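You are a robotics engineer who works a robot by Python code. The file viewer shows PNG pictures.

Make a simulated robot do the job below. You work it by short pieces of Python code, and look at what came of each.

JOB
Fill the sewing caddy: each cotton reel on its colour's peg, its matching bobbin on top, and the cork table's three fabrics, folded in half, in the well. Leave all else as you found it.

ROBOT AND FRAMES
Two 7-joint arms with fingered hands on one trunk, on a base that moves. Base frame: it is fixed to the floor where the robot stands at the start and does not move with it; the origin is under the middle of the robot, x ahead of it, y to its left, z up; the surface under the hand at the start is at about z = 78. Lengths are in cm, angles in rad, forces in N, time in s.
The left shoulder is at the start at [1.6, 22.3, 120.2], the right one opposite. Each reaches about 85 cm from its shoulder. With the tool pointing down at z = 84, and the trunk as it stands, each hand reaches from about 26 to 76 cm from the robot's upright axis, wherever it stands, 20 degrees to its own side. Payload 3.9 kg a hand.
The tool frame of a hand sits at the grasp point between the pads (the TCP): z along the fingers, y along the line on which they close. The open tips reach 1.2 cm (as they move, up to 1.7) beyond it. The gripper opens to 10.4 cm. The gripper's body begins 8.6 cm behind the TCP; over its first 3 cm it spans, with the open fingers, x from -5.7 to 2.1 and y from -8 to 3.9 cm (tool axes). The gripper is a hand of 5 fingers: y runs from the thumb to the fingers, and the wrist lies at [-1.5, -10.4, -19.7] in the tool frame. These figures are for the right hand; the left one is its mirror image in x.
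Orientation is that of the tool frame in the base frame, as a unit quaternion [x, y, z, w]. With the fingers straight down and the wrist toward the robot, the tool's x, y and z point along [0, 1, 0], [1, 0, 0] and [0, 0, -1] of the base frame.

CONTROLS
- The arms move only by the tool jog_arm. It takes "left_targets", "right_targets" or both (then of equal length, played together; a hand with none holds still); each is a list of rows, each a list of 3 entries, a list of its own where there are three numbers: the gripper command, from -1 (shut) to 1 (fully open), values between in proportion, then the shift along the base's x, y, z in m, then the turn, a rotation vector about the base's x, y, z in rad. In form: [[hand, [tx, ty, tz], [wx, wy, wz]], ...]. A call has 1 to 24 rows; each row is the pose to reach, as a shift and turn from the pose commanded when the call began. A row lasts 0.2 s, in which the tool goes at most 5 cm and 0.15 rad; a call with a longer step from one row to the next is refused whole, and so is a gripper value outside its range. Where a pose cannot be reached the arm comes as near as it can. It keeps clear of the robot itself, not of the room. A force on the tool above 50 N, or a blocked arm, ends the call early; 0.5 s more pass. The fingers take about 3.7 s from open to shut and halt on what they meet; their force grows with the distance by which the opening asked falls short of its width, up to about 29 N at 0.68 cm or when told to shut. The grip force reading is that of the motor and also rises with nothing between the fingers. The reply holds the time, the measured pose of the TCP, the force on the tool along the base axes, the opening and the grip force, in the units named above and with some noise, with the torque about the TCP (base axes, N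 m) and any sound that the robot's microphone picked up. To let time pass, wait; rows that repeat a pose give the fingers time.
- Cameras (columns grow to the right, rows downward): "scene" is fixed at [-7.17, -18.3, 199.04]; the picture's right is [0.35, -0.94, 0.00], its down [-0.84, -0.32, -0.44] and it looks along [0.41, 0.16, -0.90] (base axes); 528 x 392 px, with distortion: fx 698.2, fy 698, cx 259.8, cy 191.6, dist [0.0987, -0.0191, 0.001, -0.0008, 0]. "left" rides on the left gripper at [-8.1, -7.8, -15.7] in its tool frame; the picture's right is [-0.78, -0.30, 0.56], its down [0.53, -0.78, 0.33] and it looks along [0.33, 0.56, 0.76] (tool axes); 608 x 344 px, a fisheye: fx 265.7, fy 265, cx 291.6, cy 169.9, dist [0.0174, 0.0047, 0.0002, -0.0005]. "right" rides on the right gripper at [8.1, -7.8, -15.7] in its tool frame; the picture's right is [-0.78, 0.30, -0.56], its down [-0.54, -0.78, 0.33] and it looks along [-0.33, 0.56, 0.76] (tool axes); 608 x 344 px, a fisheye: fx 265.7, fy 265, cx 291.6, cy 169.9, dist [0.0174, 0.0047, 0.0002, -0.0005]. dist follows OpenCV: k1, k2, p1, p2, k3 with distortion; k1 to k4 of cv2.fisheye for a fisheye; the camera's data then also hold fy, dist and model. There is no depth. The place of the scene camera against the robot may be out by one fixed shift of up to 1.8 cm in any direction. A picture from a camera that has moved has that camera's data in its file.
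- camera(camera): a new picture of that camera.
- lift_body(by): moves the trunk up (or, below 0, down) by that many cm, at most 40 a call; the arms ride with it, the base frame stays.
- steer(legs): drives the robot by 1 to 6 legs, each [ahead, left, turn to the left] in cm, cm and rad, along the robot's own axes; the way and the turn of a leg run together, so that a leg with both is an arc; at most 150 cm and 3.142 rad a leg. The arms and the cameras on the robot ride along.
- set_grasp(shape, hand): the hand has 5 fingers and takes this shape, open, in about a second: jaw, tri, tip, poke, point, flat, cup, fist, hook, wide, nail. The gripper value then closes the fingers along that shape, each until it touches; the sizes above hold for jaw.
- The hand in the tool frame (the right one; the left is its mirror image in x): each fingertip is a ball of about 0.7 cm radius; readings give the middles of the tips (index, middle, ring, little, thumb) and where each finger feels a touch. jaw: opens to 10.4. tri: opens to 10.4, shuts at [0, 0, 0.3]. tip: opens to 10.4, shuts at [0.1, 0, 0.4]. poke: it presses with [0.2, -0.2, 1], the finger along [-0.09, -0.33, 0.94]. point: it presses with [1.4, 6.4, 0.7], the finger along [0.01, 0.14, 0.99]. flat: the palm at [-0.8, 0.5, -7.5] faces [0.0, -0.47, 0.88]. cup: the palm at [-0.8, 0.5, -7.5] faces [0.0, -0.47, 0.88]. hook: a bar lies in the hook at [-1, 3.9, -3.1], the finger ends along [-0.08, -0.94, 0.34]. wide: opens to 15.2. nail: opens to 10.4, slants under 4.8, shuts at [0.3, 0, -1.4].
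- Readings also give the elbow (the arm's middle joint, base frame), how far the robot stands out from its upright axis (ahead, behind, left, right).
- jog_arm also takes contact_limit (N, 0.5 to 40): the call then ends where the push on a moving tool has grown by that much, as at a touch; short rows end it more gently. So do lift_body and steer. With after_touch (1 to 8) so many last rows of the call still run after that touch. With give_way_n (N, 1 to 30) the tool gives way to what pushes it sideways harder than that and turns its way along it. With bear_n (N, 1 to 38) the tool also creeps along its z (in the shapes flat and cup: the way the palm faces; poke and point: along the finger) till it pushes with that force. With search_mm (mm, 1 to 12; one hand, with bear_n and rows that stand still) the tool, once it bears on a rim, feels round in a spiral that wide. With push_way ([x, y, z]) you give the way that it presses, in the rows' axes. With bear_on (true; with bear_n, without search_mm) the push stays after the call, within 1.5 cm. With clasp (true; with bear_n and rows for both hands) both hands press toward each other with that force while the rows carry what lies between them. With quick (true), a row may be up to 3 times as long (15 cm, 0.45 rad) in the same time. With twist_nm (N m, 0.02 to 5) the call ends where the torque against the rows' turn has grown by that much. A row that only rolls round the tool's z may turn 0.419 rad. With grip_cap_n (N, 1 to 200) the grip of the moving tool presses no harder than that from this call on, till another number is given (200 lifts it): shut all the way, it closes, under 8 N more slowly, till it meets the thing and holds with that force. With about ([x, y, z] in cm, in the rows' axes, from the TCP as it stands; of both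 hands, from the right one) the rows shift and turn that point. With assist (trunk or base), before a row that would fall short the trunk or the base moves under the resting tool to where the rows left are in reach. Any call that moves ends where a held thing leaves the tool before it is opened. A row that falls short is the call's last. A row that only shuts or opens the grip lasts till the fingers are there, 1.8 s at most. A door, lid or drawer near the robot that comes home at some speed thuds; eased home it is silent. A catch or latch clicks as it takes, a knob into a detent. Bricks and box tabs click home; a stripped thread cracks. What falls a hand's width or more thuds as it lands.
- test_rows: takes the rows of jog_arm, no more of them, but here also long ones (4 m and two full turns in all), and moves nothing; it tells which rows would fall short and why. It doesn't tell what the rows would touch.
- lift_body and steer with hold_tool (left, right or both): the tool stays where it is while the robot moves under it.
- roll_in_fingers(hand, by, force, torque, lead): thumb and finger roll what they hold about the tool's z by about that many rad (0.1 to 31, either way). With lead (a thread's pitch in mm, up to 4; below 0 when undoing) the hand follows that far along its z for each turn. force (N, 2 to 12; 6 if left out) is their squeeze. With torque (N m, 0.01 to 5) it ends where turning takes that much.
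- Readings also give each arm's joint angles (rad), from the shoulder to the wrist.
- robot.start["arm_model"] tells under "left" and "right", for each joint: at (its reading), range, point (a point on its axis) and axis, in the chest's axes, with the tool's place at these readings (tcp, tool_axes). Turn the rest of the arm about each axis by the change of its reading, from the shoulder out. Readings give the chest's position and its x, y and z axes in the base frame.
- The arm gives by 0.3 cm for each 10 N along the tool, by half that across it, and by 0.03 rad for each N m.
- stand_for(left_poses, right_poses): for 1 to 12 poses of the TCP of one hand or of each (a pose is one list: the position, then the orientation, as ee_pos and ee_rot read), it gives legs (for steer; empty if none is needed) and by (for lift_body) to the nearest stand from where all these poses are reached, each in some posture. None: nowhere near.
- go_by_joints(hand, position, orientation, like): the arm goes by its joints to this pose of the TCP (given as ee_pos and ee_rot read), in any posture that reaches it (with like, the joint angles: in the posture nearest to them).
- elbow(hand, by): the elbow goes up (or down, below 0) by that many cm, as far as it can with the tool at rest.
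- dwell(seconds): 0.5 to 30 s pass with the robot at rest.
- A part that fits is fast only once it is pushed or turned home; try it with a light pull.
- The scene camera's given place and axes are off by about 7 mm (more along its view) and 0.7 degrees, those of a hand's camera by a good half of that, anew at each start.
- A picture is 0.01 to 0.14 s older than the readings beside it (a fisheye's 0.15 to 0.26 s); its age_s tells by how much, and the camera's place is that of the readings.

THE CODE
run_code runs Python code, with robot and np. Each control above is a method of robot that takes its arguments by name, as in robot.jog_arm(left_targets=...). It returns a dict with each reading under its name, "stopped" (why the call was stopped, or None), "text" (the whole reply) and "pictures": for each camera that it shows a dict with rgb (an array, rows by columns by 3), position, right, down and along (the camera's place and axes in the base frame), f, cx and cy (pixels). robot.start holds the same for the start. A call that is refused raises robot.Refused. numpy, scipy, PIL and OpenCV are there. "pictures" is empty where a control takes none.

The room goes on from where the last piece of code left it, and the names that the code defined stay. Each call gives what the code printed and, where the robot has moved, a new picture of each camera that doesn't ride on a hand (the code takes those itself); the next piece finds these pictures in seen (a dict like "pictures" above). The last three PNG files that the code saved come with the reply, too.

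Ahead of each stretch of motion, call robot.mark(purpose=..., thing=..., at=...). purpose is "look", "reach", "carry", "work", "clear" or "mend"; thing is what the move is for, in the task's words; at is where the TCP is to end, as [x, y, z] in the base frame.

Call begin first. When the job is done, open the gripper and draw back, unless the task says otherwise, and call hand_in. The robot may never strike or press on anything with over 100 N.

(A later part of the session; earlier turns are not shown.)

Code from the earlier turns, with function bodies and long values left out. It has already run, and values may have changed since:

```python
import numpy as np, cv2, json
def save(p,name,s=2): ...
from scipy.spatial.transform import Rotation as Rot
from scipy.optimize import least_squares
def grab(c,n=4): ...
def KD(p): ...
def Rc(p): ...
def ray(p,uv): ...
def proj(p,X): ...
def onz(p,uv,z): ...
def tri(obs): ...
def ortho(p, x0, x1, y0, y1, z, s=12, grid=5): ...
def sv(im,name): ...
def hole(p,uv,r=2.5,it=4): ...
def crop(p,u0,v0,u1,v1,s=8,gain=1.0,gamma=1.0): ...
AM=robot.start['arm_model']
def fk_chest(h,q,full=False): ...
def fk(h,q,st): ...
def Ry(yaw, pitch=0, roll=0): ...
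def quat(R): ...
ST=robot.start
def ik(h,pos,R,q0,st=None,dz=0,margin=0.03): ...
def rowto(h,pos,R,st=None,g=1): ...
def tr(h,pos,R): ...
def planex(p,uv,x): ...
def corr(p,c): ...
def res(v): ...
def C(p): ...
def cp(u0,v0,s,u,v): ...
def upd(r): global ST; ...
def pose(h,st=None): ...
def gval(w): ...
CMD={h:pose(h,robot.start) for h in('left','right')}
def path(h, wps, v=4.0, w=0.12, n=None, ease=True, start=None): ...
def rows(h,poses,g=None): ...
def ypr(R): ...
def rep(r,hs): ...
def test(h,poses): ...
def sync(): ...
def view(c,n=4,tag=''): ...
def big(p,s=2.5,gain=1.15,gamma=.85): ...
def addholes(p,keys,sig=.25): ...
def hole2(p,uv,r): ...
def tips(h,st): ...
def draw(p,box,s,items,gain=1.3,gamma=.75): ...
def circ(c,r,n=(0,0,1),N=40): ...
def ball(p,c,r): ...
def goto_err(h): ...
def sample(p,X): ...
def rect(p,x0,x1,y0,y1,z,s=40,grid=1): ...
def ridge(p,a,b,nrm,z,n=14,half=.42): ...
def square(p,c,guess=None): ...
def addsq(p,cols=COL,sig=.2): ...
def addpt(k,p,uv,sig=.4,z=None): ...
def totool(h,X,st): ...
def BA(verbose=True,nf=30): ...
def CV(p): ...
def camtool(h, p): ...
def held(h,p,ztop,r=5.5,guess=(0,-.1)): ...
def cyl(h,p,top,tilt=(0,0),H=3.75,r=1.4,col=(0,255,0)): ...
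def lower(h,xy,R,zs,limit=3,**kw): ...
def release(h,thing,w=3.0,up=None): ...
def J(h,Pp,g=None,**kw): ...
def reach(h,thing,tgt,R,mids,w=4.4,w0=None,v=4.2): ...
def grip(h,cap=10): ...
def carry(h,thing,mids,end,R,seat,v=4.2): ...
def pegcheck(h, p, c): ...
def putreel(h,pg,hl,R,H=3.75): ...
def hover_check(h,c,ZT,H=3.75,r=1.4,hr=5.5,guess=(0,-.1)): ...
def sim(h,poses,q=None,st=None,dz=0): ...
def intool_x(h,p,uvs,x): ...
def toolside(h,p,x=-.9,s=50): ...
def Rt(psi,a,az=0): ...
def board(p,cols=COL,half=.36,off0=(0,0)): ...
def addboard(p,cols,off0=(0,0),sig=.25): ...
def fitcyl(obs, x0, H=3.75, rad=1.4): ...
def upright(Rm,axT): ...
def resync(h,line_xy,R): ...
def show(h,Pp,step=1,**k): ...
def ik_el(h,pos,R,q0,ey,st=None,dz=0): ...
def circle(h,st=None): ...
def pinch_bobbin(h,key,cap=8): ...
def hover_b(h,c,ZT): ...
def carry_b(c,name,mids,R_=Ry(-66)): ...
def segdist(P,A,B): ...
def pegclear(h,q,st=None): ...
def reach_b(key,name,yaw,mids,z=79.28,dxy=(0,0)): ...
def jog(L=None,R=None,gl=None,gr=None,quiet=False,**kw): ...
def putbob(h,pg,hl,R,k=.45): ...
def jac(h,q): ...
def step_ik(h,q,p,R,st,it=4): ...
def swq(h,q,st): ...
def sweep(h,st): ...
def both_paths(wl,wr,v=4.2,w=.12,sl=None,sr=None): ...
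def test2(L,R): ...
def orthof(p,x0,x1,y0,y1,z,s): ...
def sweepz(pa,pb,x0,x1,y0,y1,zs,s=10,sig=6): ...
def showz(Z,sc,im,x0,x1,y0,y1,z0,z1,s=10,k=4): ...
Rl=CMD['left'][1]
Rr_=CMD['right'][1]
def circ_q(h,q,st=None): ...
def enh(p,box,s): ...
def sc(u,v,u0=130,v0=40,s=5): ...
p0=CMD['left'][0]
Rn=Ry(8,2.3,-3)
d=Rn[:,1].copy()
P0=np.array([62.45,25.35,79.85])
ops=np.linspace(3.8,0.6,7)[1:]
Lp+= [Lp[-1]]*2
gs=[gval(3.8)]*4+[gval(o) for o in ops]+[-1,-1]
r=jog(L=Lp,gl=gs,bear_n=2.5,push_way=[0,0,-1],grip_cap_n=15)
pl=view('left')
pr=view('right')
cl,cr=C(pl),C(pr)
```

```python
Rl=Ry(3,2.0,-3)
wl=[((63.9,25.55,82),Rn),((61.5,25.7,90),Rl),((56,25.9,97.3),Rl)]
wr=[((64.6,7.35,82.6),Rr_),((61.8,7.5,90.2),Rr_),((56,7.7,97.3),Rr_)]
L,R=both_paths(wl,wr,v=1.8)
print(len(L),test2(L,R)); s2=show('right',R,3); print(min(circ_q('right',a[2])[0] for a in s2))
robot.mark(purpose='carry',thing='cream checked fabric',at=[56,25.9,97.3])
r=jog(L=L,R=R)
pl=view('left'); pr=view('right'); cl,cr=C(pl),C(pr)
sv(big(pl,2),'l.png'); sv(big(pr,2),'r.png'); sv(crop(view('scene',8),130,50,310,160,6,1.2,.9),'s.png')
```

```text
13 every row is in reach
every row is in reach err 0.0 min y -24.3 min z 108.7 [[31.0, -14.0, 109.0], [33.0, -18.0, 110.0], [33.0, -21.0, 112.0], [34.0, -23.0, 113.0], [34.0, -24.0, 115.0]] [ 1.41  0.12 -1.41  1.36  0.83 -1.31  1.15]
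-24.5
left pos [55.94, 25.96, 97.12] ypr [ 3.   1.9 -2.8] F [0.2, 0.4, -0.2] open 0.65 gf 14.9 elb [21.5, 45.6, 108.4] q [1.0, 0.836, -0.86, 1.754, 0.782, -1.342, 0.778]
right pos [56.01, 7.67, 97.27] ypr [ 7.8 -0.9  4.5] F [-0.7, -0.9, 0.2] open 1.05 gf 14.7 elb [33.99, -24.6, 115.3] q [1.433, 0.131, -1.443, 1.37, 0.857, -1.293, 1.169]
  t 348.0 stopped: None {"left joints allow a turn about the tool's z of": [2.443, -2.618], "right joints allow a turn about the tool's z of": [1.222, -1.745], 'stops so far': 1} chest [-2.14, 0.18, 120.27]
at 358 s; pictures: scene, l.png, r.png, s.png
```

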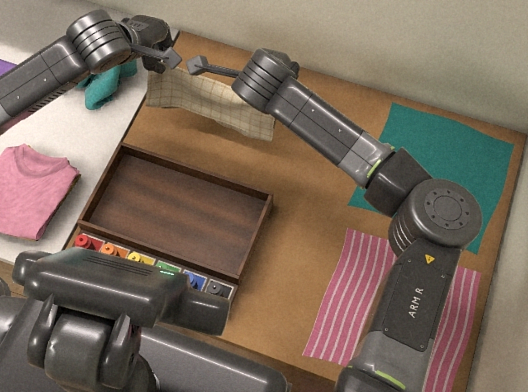

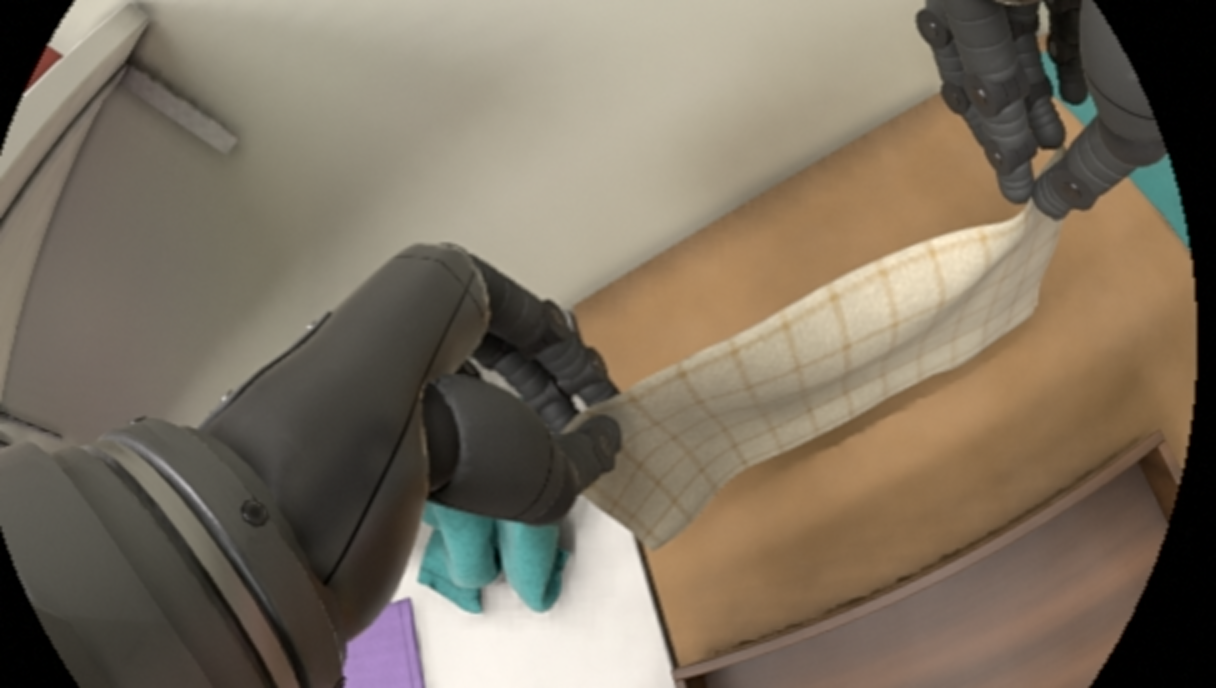

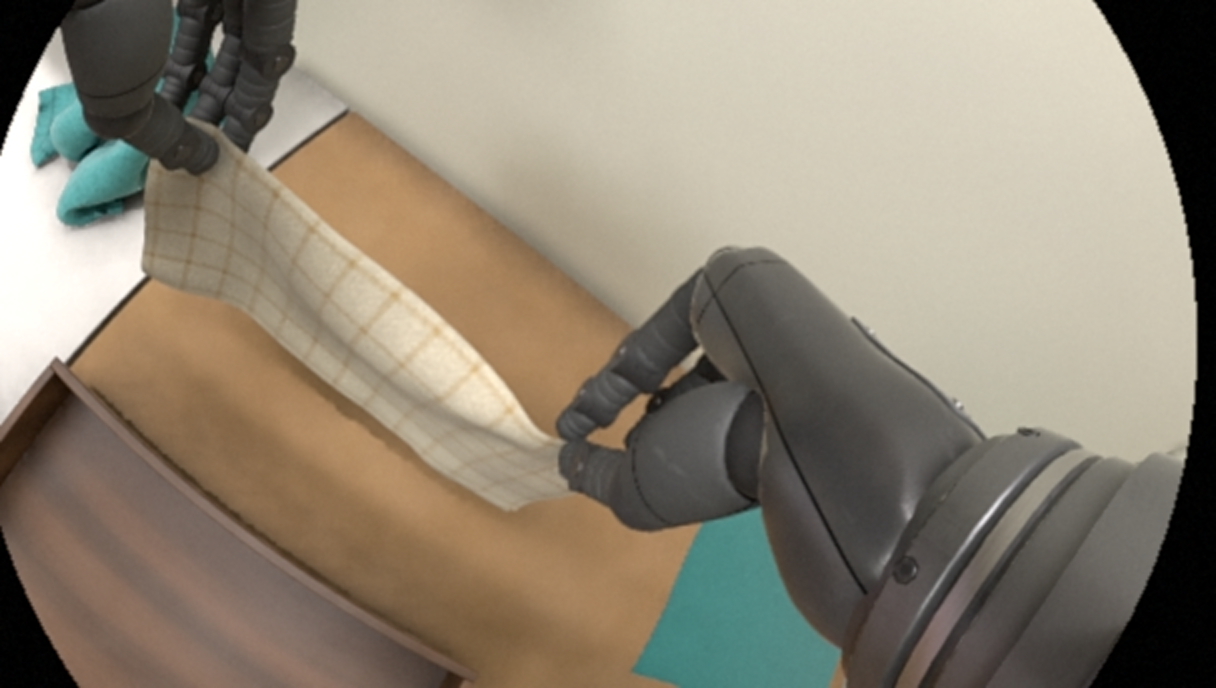

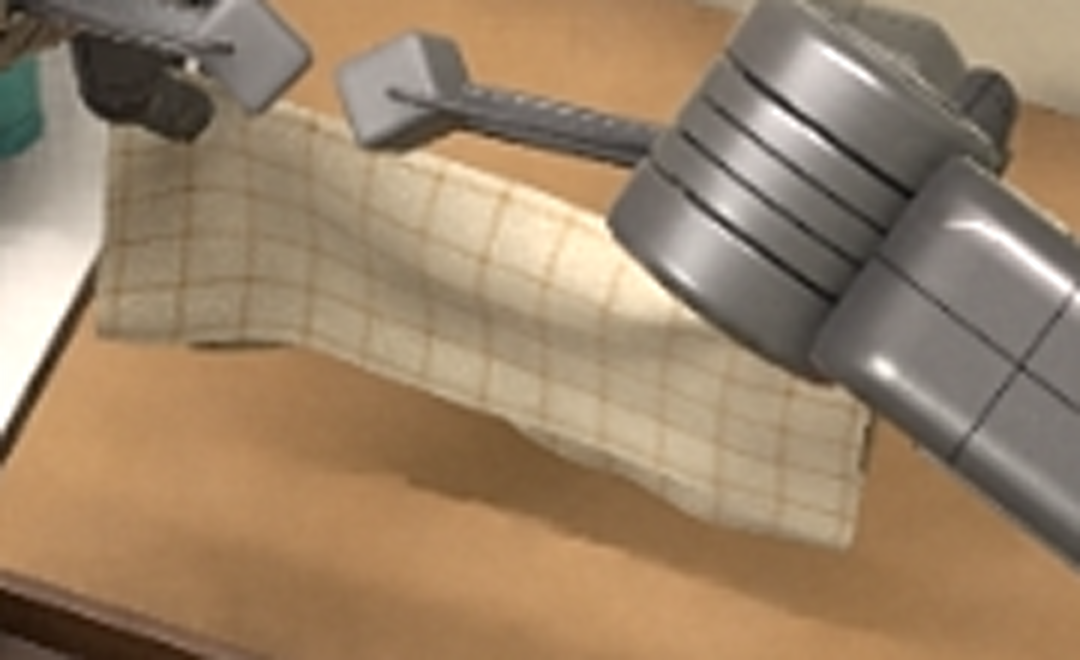

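```python
for a,b in [((652,548),(145,272)),((1036,312),(512,511))]:
    print(tri([(cl,(a[0]/2,a[1]/2)),(cr,(b[0]/2,b[1]/2))]))
prof=[(50,98.8),(38,98.3),(32.8,96.3),(31.9,93.8)]
wl=[((x,26.05,z),Rl) for x,z in prof]; wr=[((x,7.85,z),Rr_) for x,z in prof]
L,R=both_paths(wl,wr,v=2.6)
t=test2(L,R); print(len(L),t); s2=show('right',R,3); print(min(circ_q('right',a[2])[0] for a in s2))
if 'every row' in t:
    robot.mark(purpose='carry',thing='cream checked fabric',at=[31.9,26.05,93.8])
    r=jog(L=L,R=R)
    pl=view('left'); pr=view('right'); cl,cr=C(pl),C(pr)
    sv(big(pl,2),'l.png'); sv(big(pr,2),'r.png')
```

```text
(array([53.18704084, 29.40847019, 86.33266175]), [array([0.3, 0.8]), array([ 0.6, -0.7])])
(array([55.58849309,  4.74233396, 84.49869604]), [array([-0.3, -0.6]), array([-0.4,  0.5])])
12 left hand would fall short: row 10, 11, 12 (row 10: joint 4 at its end (1 is at the shoulder); short by 2.3 cm and 0.0 rad; the last pose is in reach with the trunk moved by 5.0 cm; with assist the robot looks for a place from which the rows are in reach)
every row is in reach err 0.0 min y -26.7 min z 111.2 [[34.0, -25.0, 115.0], [34.0, -26.0, 115.0], [34.0, -26.0, 115.0], [34.0, -25.0, 113.0]] [ 1.31  0.14 -1.6   2.15  0.67 -1.76  1.8 ]
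-26.8
at 362 s; pictures: scene
```

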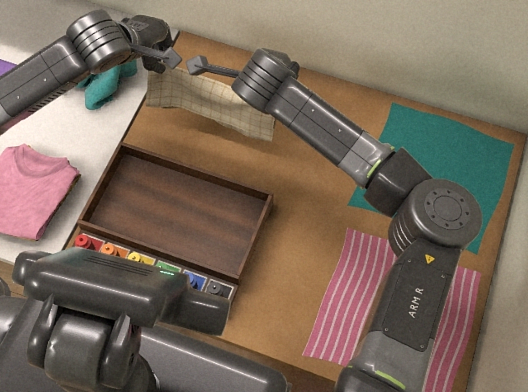

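```python
for Rt,name in [(Ry(-4,0,-3),'a'),(Ry(-4,-3,-3),'b'),(Ry(0,-4,-3),'c'),(Ry(-5,-6,-4),'d')]:
    prof=[(50,98.8),(39,98.0),(33.8,96.0),(32.8,93.6)]
    wl=[((x,26.05,z),Rt if i else Rl) for i,(x,z) in enumerate(prof)]; wr=[((x-0.6*(i>1),7.85,z),Rr_) for i,(x,z) in enumerate(prof)]
    L,R=both_paths(wl,wr,v=2.6)
    print(name,test2(L,R)[:160])
```

```text
a left hand would fall short: row 11, 12 (row 11: joint 4 at its end (1 is at the shoulder); short by 1.2 cm and 0.0 rad; the last pose is in reach with the trunk
b every row is in reach
c every row is in reach
d every row is in reach
at 367 s; pictures: scene
```

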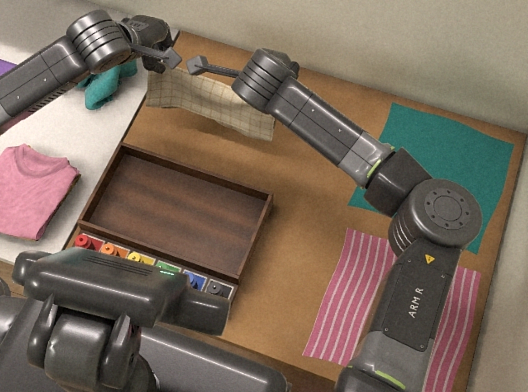

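```python
Rt=Ry(-3,-4,-3)
wl=[((x,26.05,z),Rt if i else Rl) for i,(x,z) in enumerate(prof)]; wr=[((x-0.6*(i>1),7.85,z),Rr_) for i,(x,z) in enumerate(prof)]
L,R=both_paths(wl,wr,v=2.6); t=test2(L,R); print(t)
if 'every row' in t:
    robot.mark(purpose='carry',thing='cream checked fabric',at=[32.8,26.05,93.6])
    r=jog(L=L,R=R)
    pl=view('left'); pr=view('right'); cl,cr=C(pl),C(pr)
    sv(big(pl,2),'l.png'); sv(big(pr,2),'r.png')
```

```text
every row is in reach
left pos [32.74, 26.03, 93.43] ypr [-3.  -4.2 -3. ] F [-0.2, 0.5, 0.1] open 0.28 gf 14.6 elb [7.2, 54.1, 114.5] q [0.627, 1.372, -0.834, 2.491, 0.82, -1.237, 1.1]
right pos [32.27, 7.9, 93.57] ypr [ 7.8 -0.7  4.5] F [-0.5, -0.7, 0.7] open 1.05 gf 15.1 elb [33.1, -25.1, 111.5] q [1.325, 0.145, -1.607, 2.142, 0.67, -1.738, 1.801]
  t 374.6 stopped: None {"left joints allow a turn about the tool's z of": [4.189, -0.175], "right joints allow a turn about the tool's z of": [1.222, -4.538], 'stops so far': 1} chest [-2.34, 0.21, 120.23]
at 379 s; pictures: scene, l.png, r.png
```

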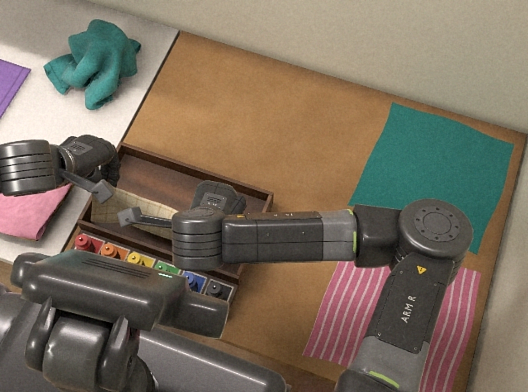

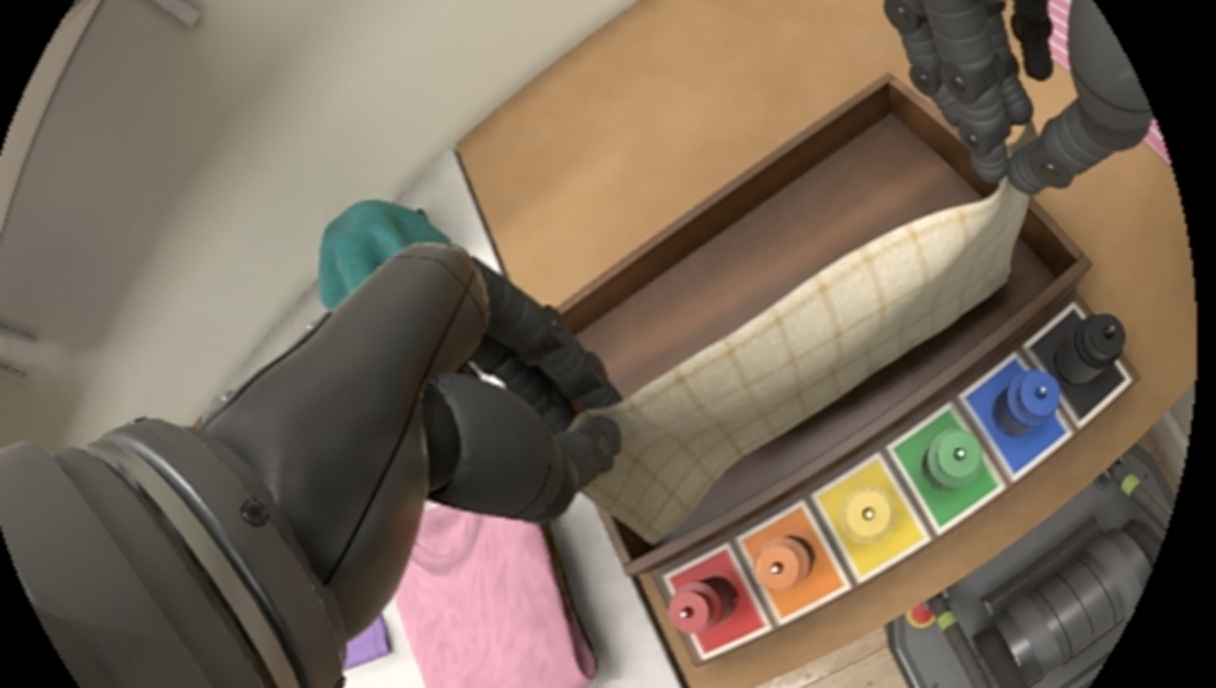

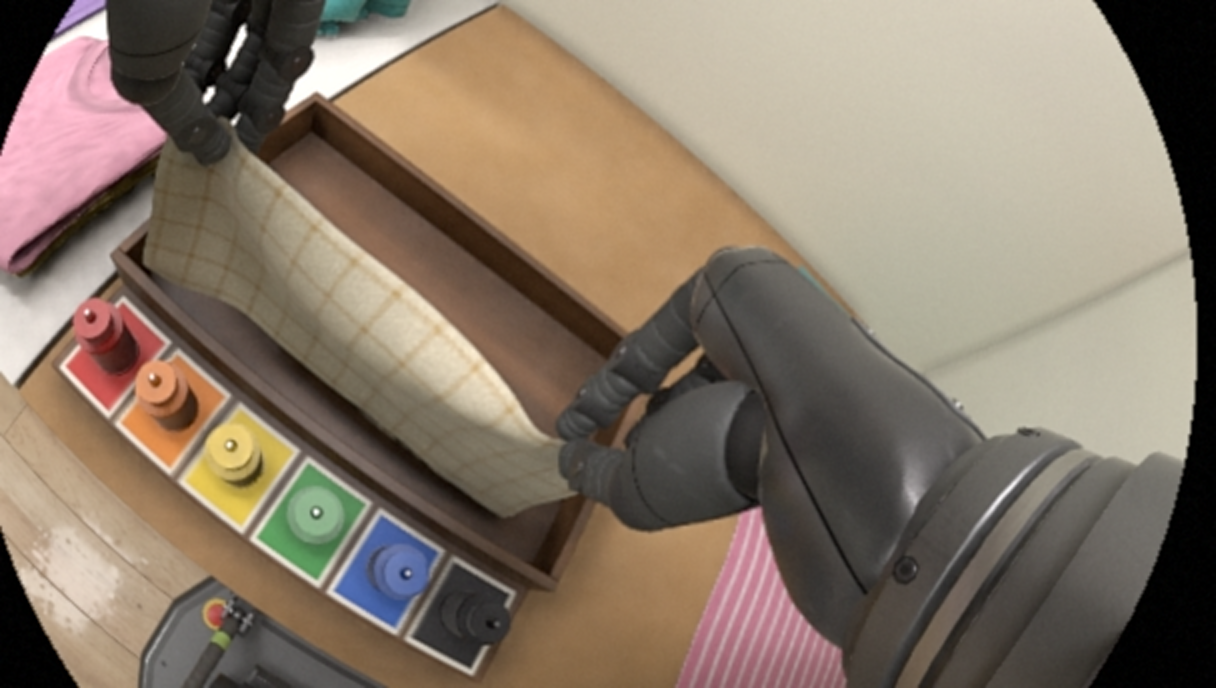

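```python
Re=Ry(-1,2,-3)
wl=[((32.3,26.05,91.4),Rt),((33.7,26.05,88.6),Rt),((37.3,26.05,85.2),Ry(-2,-1,-3)),((41.9,26.05,82.2),Re)]
wr=[((31.7,7.85,91.7),Rr_),((33.3,7.85,89.1),Rr_),((37.0,7.85,85.8),Rr_),((41.6,7.85,82.8),Rr_)]
L,R=both_paths(wl,wr,v=1.8); t=test2(L,R); print(t)
s1=sim('left',L); s2=sim('right',R)
print(min(float(np.ravel(pegclear('left',a[2]))[0]) for a in s1),min(float(np.ravel(pegclear('right',a[2]))[0]) for a in s2),min(circ_q('right',a[2])[0] for a in s2))
if 'every row' in t:
    robot.mark(purpose='carry',thing='cream checked fabric',at=[41.9,26.05,82.2])
    r=jog(L=L,R=R)
    pl=view('left'); pr=view('right'); cl,cr=C(pl),C(pr)
    sv(big(pl,2),'l.png'); sv(big(pr,2),'r.png'); sv(ortho(C(view('scene',8)),26,50,-1,35,79,28,2),'s.png')
```

```text
every row is in reach
11.946801542064037 13.374098511928292 -26.9
left pos [41.8, 26.02, 82.05] ypr [-0.8  1.9 -3. ] F [0.1, 0.4, 0.1] open 0.25 gf 14.8 elb [10.4, 50.5, 105.9] q [0.499, 1.084, -0.942, 2.086, 0.436, -1.019, 1.07]
right pos [41.62, 7.88, 83.07] ypr [ 7.9 -0.4  4.5] F [-3.5, -1.2, 6.4] open 0.96 gf 14.8 elb [31.8, -26.5, 108.2] q [1.223, 0.188, -1.74, 1.758, 0.513, -1.337, 1.651]
  t 385.6 stopped: None {'right_touch': [None, [-1.19, 3.96, 0.06], None, None, None], "left joints allow a turn about the tool's z of": [3.84, -1.222], "right joints allow a turn about the tool's z of": [1.92, -1.047], 'stops so far': 1} chest [-2.42, 0.17, 120.26]
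at 396 s; pictures: scene, l.png, r.png, s.png
```

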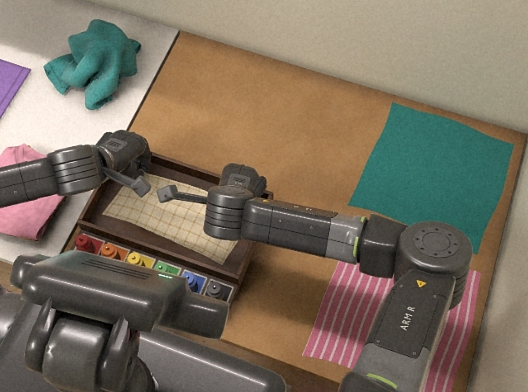

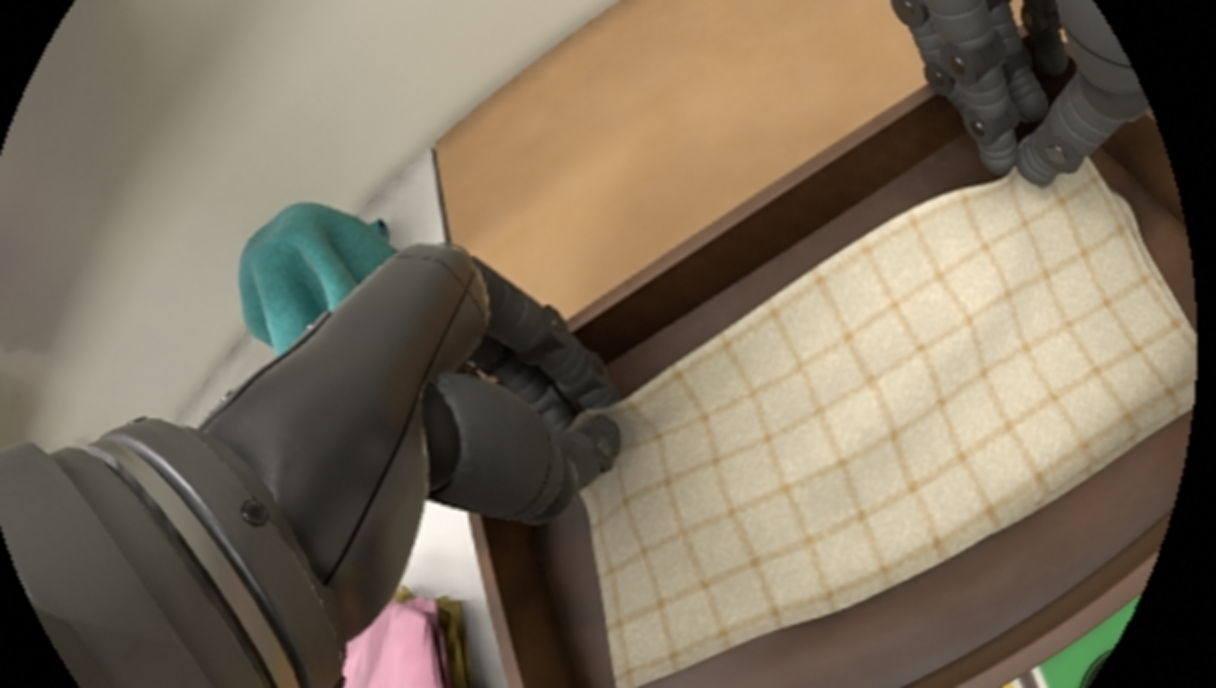

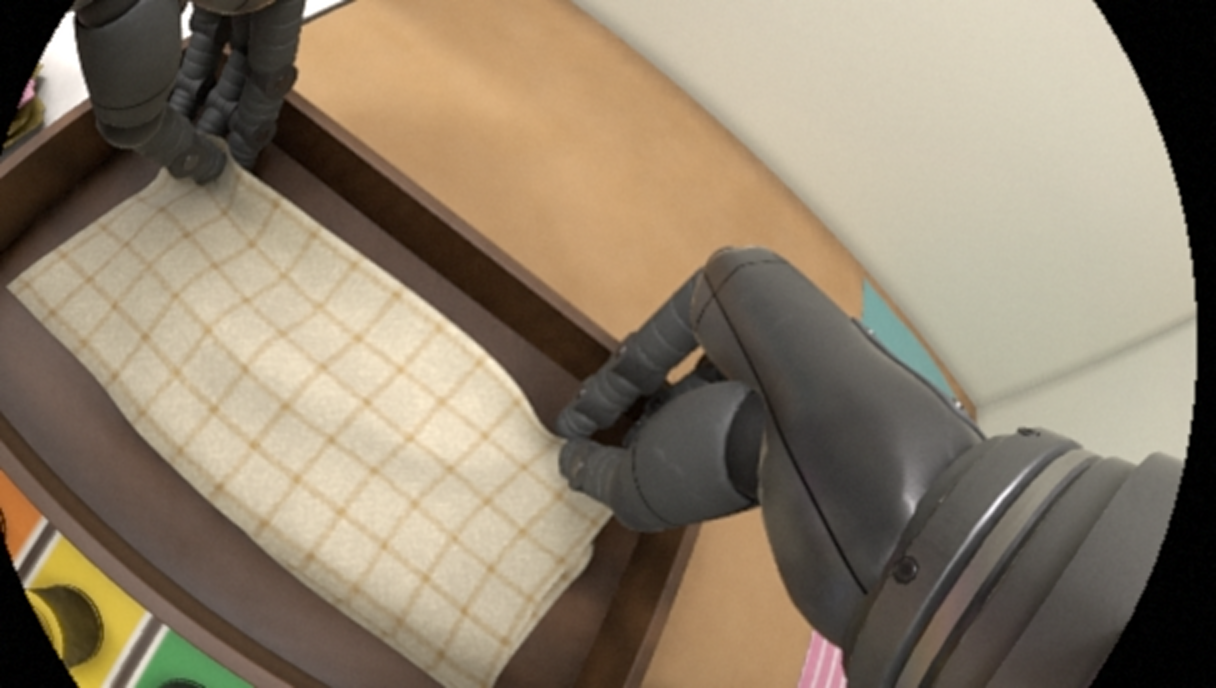

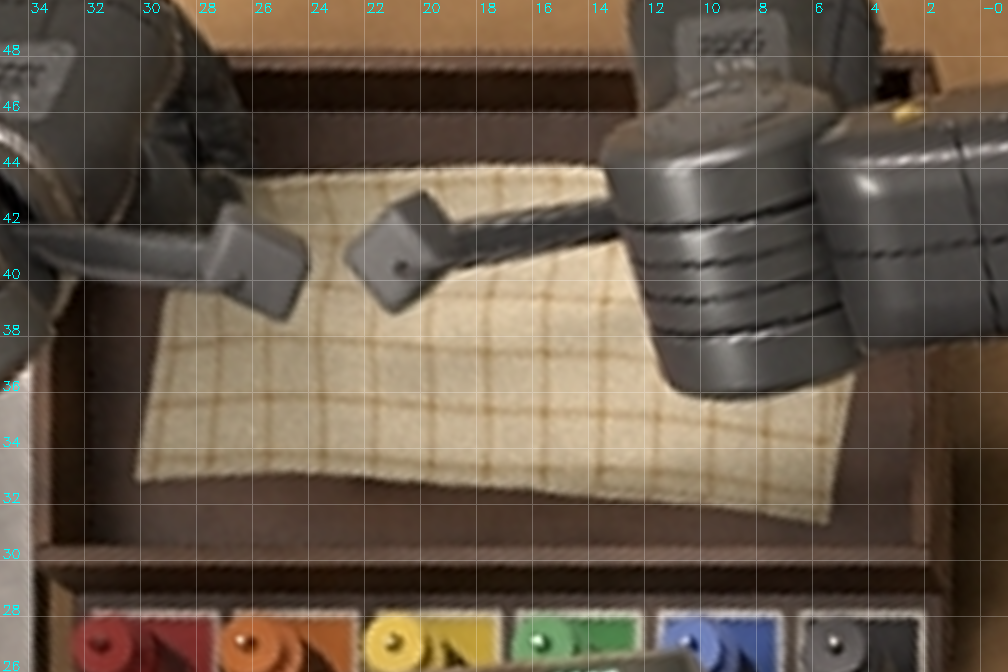

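```python
pL=CMD['left'][0].copy(); pR=CMD['right'][0].copy()
L=[(pL,Re),(pL+[0,0,0.1],Re),(pL+[0,0,.4],Re),(pL+[0,0,1.2],Re),(pL+[0,0,2.8],Re),(pL+[0,0,5.5],Re),(pL+[0,0,8.5],Re),(pL+[0,0,10.5],Re)]
R=[(pR+[-.4,0,.3],Rr_),(pR+[-.5,0,.5],Rr_),(pR+[-.5,0,.9],Rr_),(pR+[-.5,0,1.6],Rr_),(pR+[-.4,0,3.0],Rr_),(pR+[-.2,0,5.5],Rr_),(pR+[0,0,8.2],Rr_),(pR+[0,0,10],Rr_)]
gs=[gval(o) for o in (1.6,2.2,2.8,3.3,3.8,4.3,4.6,4.6)]
robot.mark(purpose='clear',thing='cream checked fabric',at=(pL+[0,0,10.5]).round(1).tolist())
r=jog(L=L,R=R,gl=gs,gr=gs)
pl=view('left'); pr=view('right'); cl,cr=C(pl),C(pr)
sv(ortho(cl,26,50,-1,35,79,28,2),'l.png'); sv(big(pr,2),'r.png'); sv(ortho(C(view('scene',8)),20,80,-42,36,78.1,13,5),'s.png')
```

```text
left pos [41.89, 26.12, 92.57] ypr [-0.8  2.  -2.9] F [0.1, 0.5, 0.1] open 4.28 gf 0.1 elb [11.49, 51.9, 110.0] q [0.698, 1.171, -0.859, 2.248, 0.707, -1.223, 1.019]
right pos [41.69, 7.84, 92.73] ypr [ 7.9 -0.9  4.5] F [-0.7, -0.9, 0.5] open 4.62 gf 0.0 elb [33.3, -27.0, 113.1] q [1.37, 0.206, -1.599, 1.88, 0.71, -1.487, 1.597]
  t 398.3 stopped: None {"left joints allow a turn about the tool's z of": [3.84, -1.92], "right joints allow a turn about the tool's z of": [1.745, -4.014], 'stops so far': 1} chest [-2.28, 0.2, 120.29]
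at 398 s; pictures: scene, l.png, r.png, s.png
```

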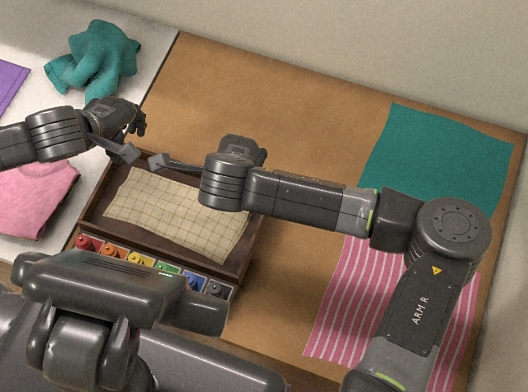

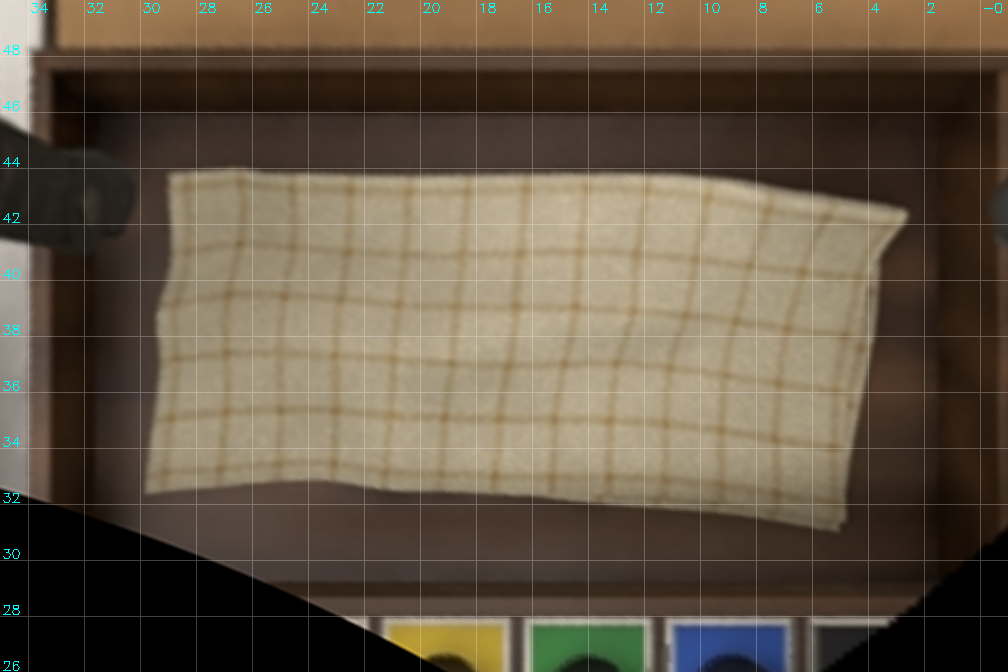

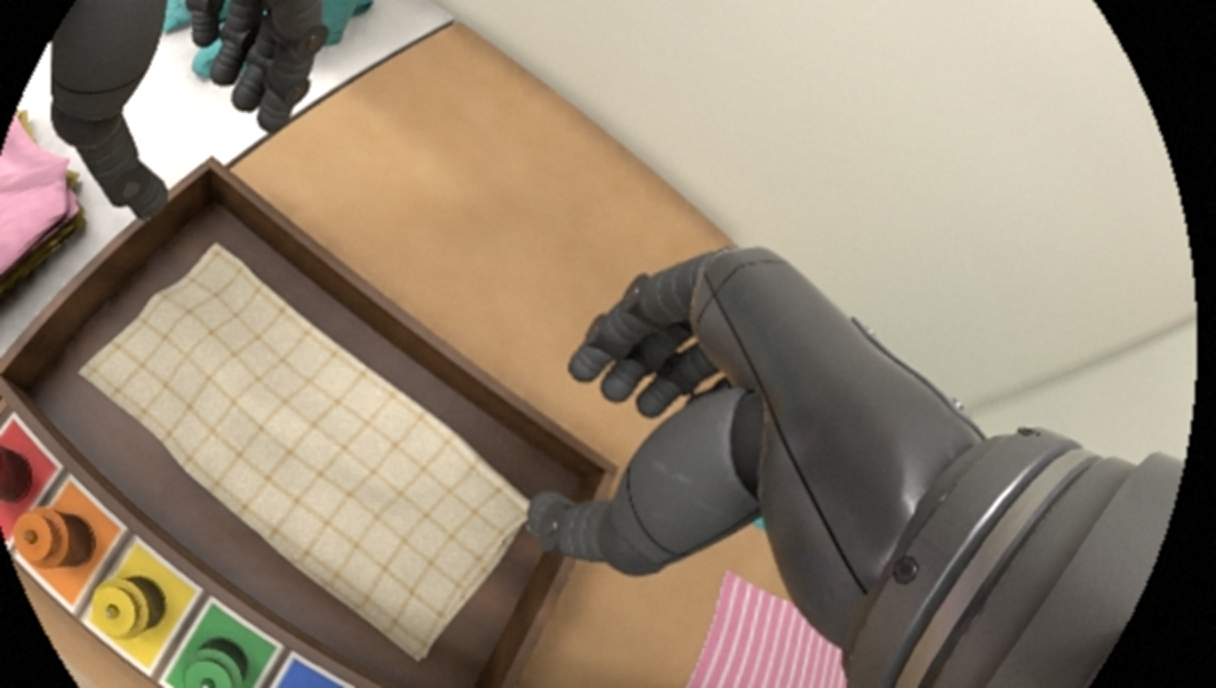

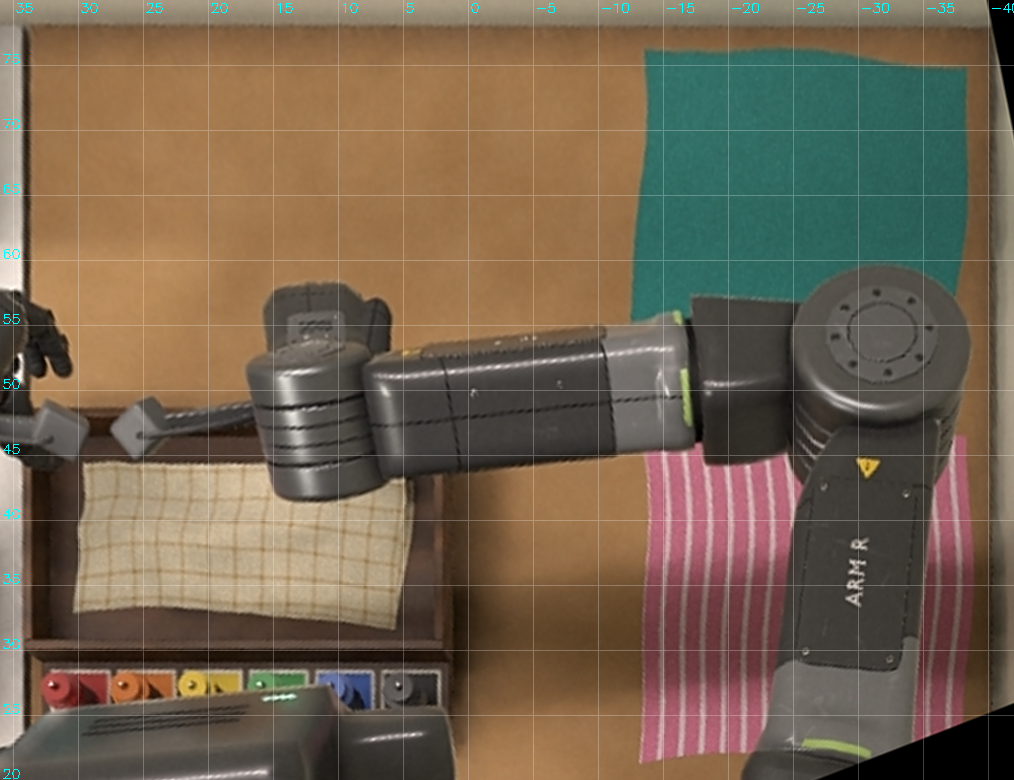

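```python
uv=proj(cl,np.array([[42.35,2.6,79]]))[0]; print('fold right end',tri([(cl,uv),(cr,(528/2,503/2))]))
# plan Y for teal
Rd=Ry(0,0,0)
Pp=path('right',[((54,3,90),Ry(4,0,2)),((62,-10,85),Rd),((63.6,-15.3,80.2),Rd)],v=4)
s=show('right',Pp,1); print([circ_q('right',a[2]) for a in s])
Pd=path('right',[((63.6,6,79.3),Rd)],v=2,start=Pp[-1]); s_=sim('right',Pd,q=s[-1][2]); print([(a[0].round(0).tolist(),round(a[1],1)) for a in s_[::2]],s_[-1][2].round(2))
# left reach
for y in (10,5,0,-5,-10,-15.5):
    Lp=path('left',[((63.6,y,79.3),Ry(-3,1.5,0))],v=30,w=1)
    print(y,test('left',Lp)[:260])
```

```text
fold right end (array([40.5915031 ,  5.90592443, 85.02993004]), [array([-0.5, -0.8]), array([-0.5,  0.7])])
every row is in reach err 0.0 min y -34.1 min z 109.9 [[33.0, -27.0, 113.0], [33.0, -27.0, 113.0], [33.0, -28.0, 113.0], [33.0, -28.0, 113.0], [33.0, -29.0, 113.0], [33.0, -30.0, 113.0], [32.0, -31.0, 113.0], [32.0, -32.0, 112.0], [31.0, -33.0, 111.0], [31.0, -34.0, 110.0], [30.0, -34.0, 110.0]] [ 1.25  0.43 -1.64  1.11  0.8  -0.82  1.02]
[(np.float64(-27.0), 83), (np.float64(-27.3), 84), (np.float64(-27.6), 85), (np.float64(-28.0), 86), (np.float64(-28.8), 86), (np.float64(-30.0), 87), (np.float64(-31.3), 88), (np.float64(-32.5), 89), (np.float64(-33.5), 90), (np.float64(-34.0), 91), (np.float64(-34.1), 91)]
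[([31.0, -33.0, 110.0], np.float64(0.0)), ([31.0, -31.0, 109.0], np.float64(0.0)), ([32.0, -27.0, 109.0], np.float64(0.0)), ([32.0, -24.0, 109.0], np.float64(0.0)), ([32.0, -20.0, 109.0], np.float64(0.0)), ([31.0, -15.0, 109.0], np.float64(0.0))] [ 1.22 -0.19 -1.62  0.54  0.77 -0.86  1.07]
10 every row is in reach
5 left hand would fall short: row 2, 3 (row 2: the arm would meet the other arm; short by 1.2 cm and 0.0 rad; another posture of the arm reaches the last pose; with assist the robot looks for a place from which the rows are in reach)
0 left hand would fall short: row 2, 3 (row 2: the arm would meet the other arm; short by 7.6 cm and 0.0 rad; the last pose is in reach with the trunk moved by -5.0 cm; with assist the robot looks for a place from which the rows are in reach)
-5 left hand would fall short: row 2, 3 (row 2: the arm would meet the other arm; short by 11.7 cm and 0.017 rad; the last pose is in reach with the trunk moved by -5.0 cm; with assist the robot looks for a place from which the rows are in reach)
-10 left hand would fall short: row 2, 3 (row 2: the arm would meet the other arm; short by 15.3 cm and 0.017 rad; the last pose is in reach with the trunk moved by -10.0 cm; with assist the robot looks for a place from which the rows are in reach)
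-15.5 left hand would fall short: row 2, 3 (row 2: the arm would meet the other arm; short by 19.2 cm and 0.017 rad; the last pose is in reach with the trunk moved by -20.0 cm; with assist the robot looks for a place from which the rows are in reach)
at 398 s; pictures: scene
```

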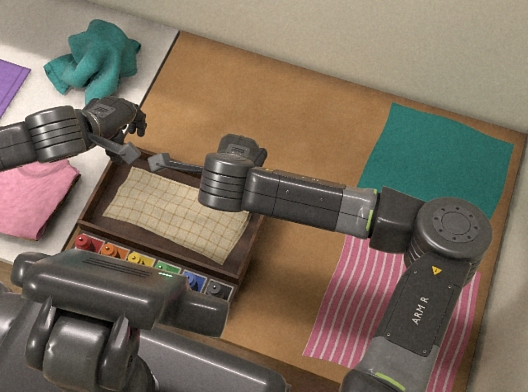

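```python
ps=view('scene',8); pl=view('left',8); pr=view('right',8); cs,cl,cr=C(ps),C(pl),C(pr)
print(uv)
sv(crop(pl,380,60,580,230,5,1.2,.85),'l.png'); sv(crop(pr,150,190,330,344,6,1.2,.85),'r.png'); sv(crop(ps,190,185,280,280,10,1.2,.85),'s.png')
```

```text
[518.23731453 134.49196066]
at 398 s; pictures: l.png, r.png, s.png
```

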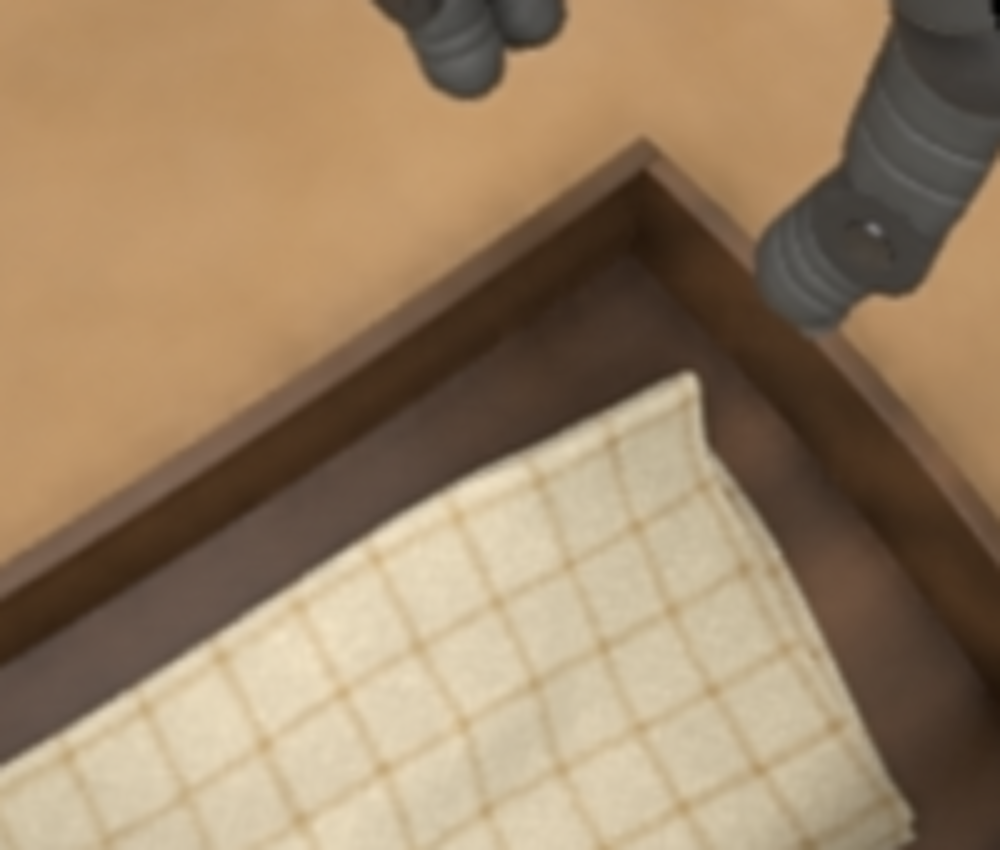

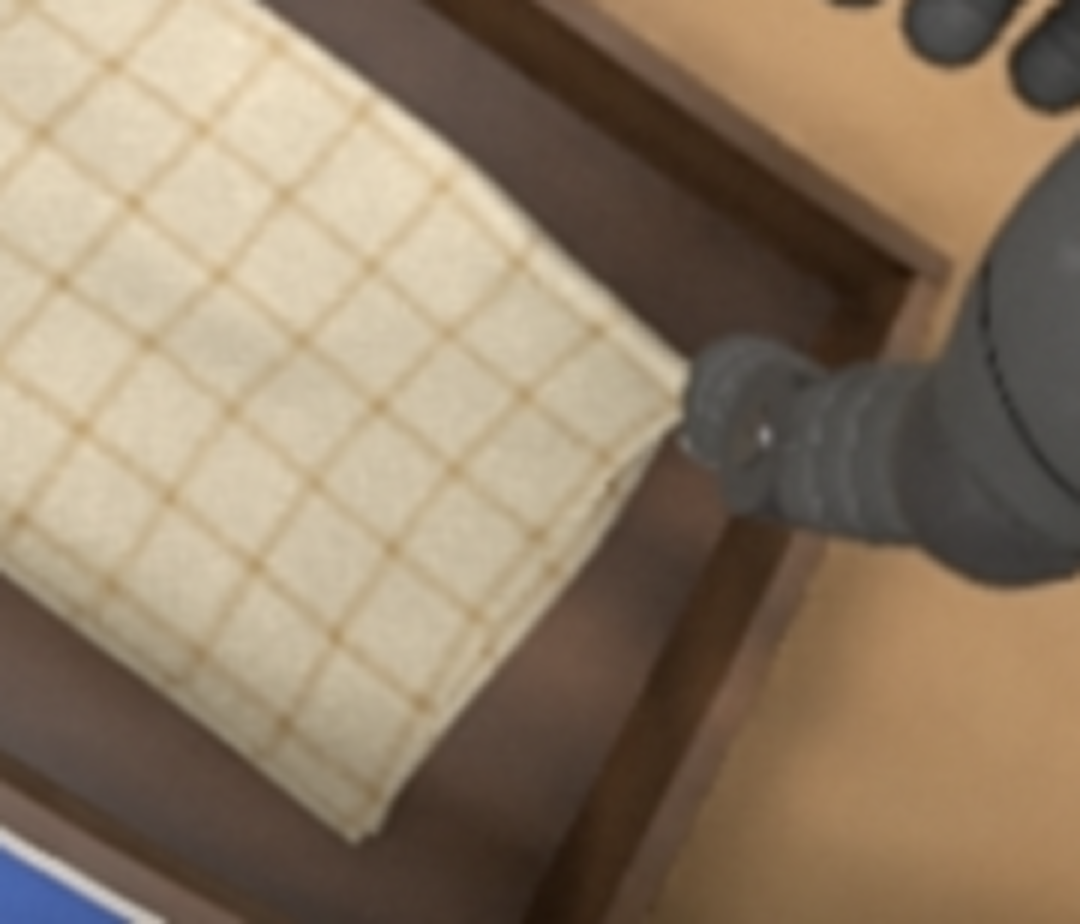

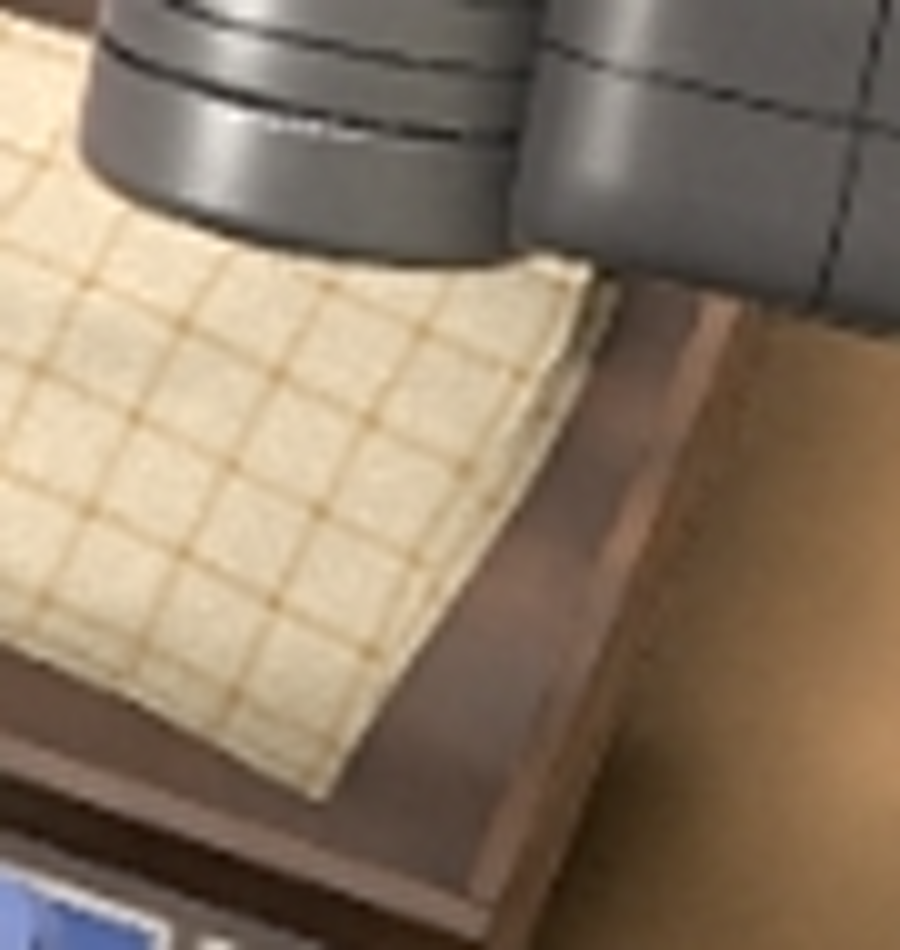

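```python
print(tri([(cl,cp(380,60,5,613,435)),(cr,cp(150,190,6,600,328))]))
print(tri([(cl,cp(380,60,5,695,373)),(cs,cp(190,185,10,590,265))]))
print(tri([(cl,cp(380,60,5,458,510)),(cr,cp(150,190,6,443,186))]))
print(tri([(cl,cp(380,60,5,222,657)),(cr,cp(150,190,6,195,-25))]))
print(tri([(cl,cp(380,60,5,760,770)),(cr,cp(150,190,6,335,635))]))
def q_swivel(h,ang,pos,R,q,st=None,dz=0):
    st=st or ST
    Cc=np.array(st['chest axes']).T; c=np.array(st['chest position'])+[0,0,dz]
    p=Cc.T@(np.array(pos,float)-c); Rr=Cc.T@R; rg=np.array(AM[h]['range'])
    def sw(q):
        pts=fk(h,q,st)[2]; S,E,W=pts[1],pts[3],pts[5]; u=(W-S)/np.linalg.norm(W-S); cc=S+u*((E-S)@u)
        d=np.array([0,0,-1.]);d=d-u*(d@u);d/=np.linalg.norm(d);o=np.cross(u,d)*(1 if h=='left' else -1)
        return np.degrees(np.arctan2((E-cc)@o,(E-cc)@d))
    a0=sw(q)
    for a in np.linspace(a0,ang,8)[1:]:
        def f(q):
            x,b=fk_chest(h,q); return np.r_[x-p,30*Rot.from_matrix(b@Rr.T).as_rotvec(),0.1*(sw(q)-a)]
        r=least_squares(f,np.clip(q,rg[:,0]+1e-3,rg[:,1]-1e-3),bounds=(rg[:,0],rg[:,1]),max_nfev=40); q=r.x
    return q,np.linalg.norm(r.fun[:6]),sw(q),fk(h,q,st)[2][3]
print(np.array(AM['right']['range']).round(2).tolist())
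q0=np.array(ST['right_joint angles'])
for a in (60,45,30,20,10,0):
    q,e,s_,E=q_swivel('right',a,*CMD['right'],q0); print(a,q.round(2),round(e,2),round(s_),E.round(1),pegclear('right',q))
```

```text
(array([41.34630375,  6.82764468, 82.2712752 ]), [array([-0., -0.]), array([-0.,  0.])])
(array([41.5058662 ,  4.18135639, 82.02334885]), [array([-0.3, -0.7]), array([-0.2,  0.4])])
(array([42.00510782, 10.55840476, 82.03700174]), [array([0.2, 0.3]), array([ 0.2, -0.3])])
(array([42.52098801, 16.39621098, 81.38679739]), [array([-0.4, -0.8]), array([-0.5,  0.7])])
(array([34.26583007,  7.70454034, 80.07966665]), [array([-0.1, -0.3]), array([-0.2,  0.2])])
[[-1.15, 2.97], [-0.4, 2.57], [-2.57, 2.57], [0.03, 2.51], [-2.86, 2.86], [-2.01, 2.01], [-3.0, 3.0]]
60 [ 1.06  0.16 -1.29  1.88  0.49 -1.68  1.32] 0.0 60 [ 30.  -25.6 104.2] 21.984975405871285
45 [ 0.87  0.09 -1.1   1.88  0.31 -1.76  1.12] 0.0 45 [ 26.8 -23.3  99.2] 20.003350430280065
30 [ 0.7  -0.02 -0.93  1.88  0.12 -1.81  0.9 ] 0.0 30 [ 23.  -19.9  95.5] 17.34398466000422
20 [ 0.59 -0.11 -0.82  1.88 -0.01 -1.82  0.75] 0.0 20 [ 20.3 -17.2  93.7] 15.488971110023769
10 [ 0.5  -0.2  -0.73  1.88 -0.14 -1.81  0.6 ] 0.0 10 [ 17.5 -14.3  92.7] 13.853568143560512
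0 [ 0.41 -0.31 -0.64  1.88 -0.27 -1.78  0.45] 0.0 0 [ 14.7 -11.1  92.3] 12.57876196363436
at 398 s; pictures: none, as the robot has not moved
```

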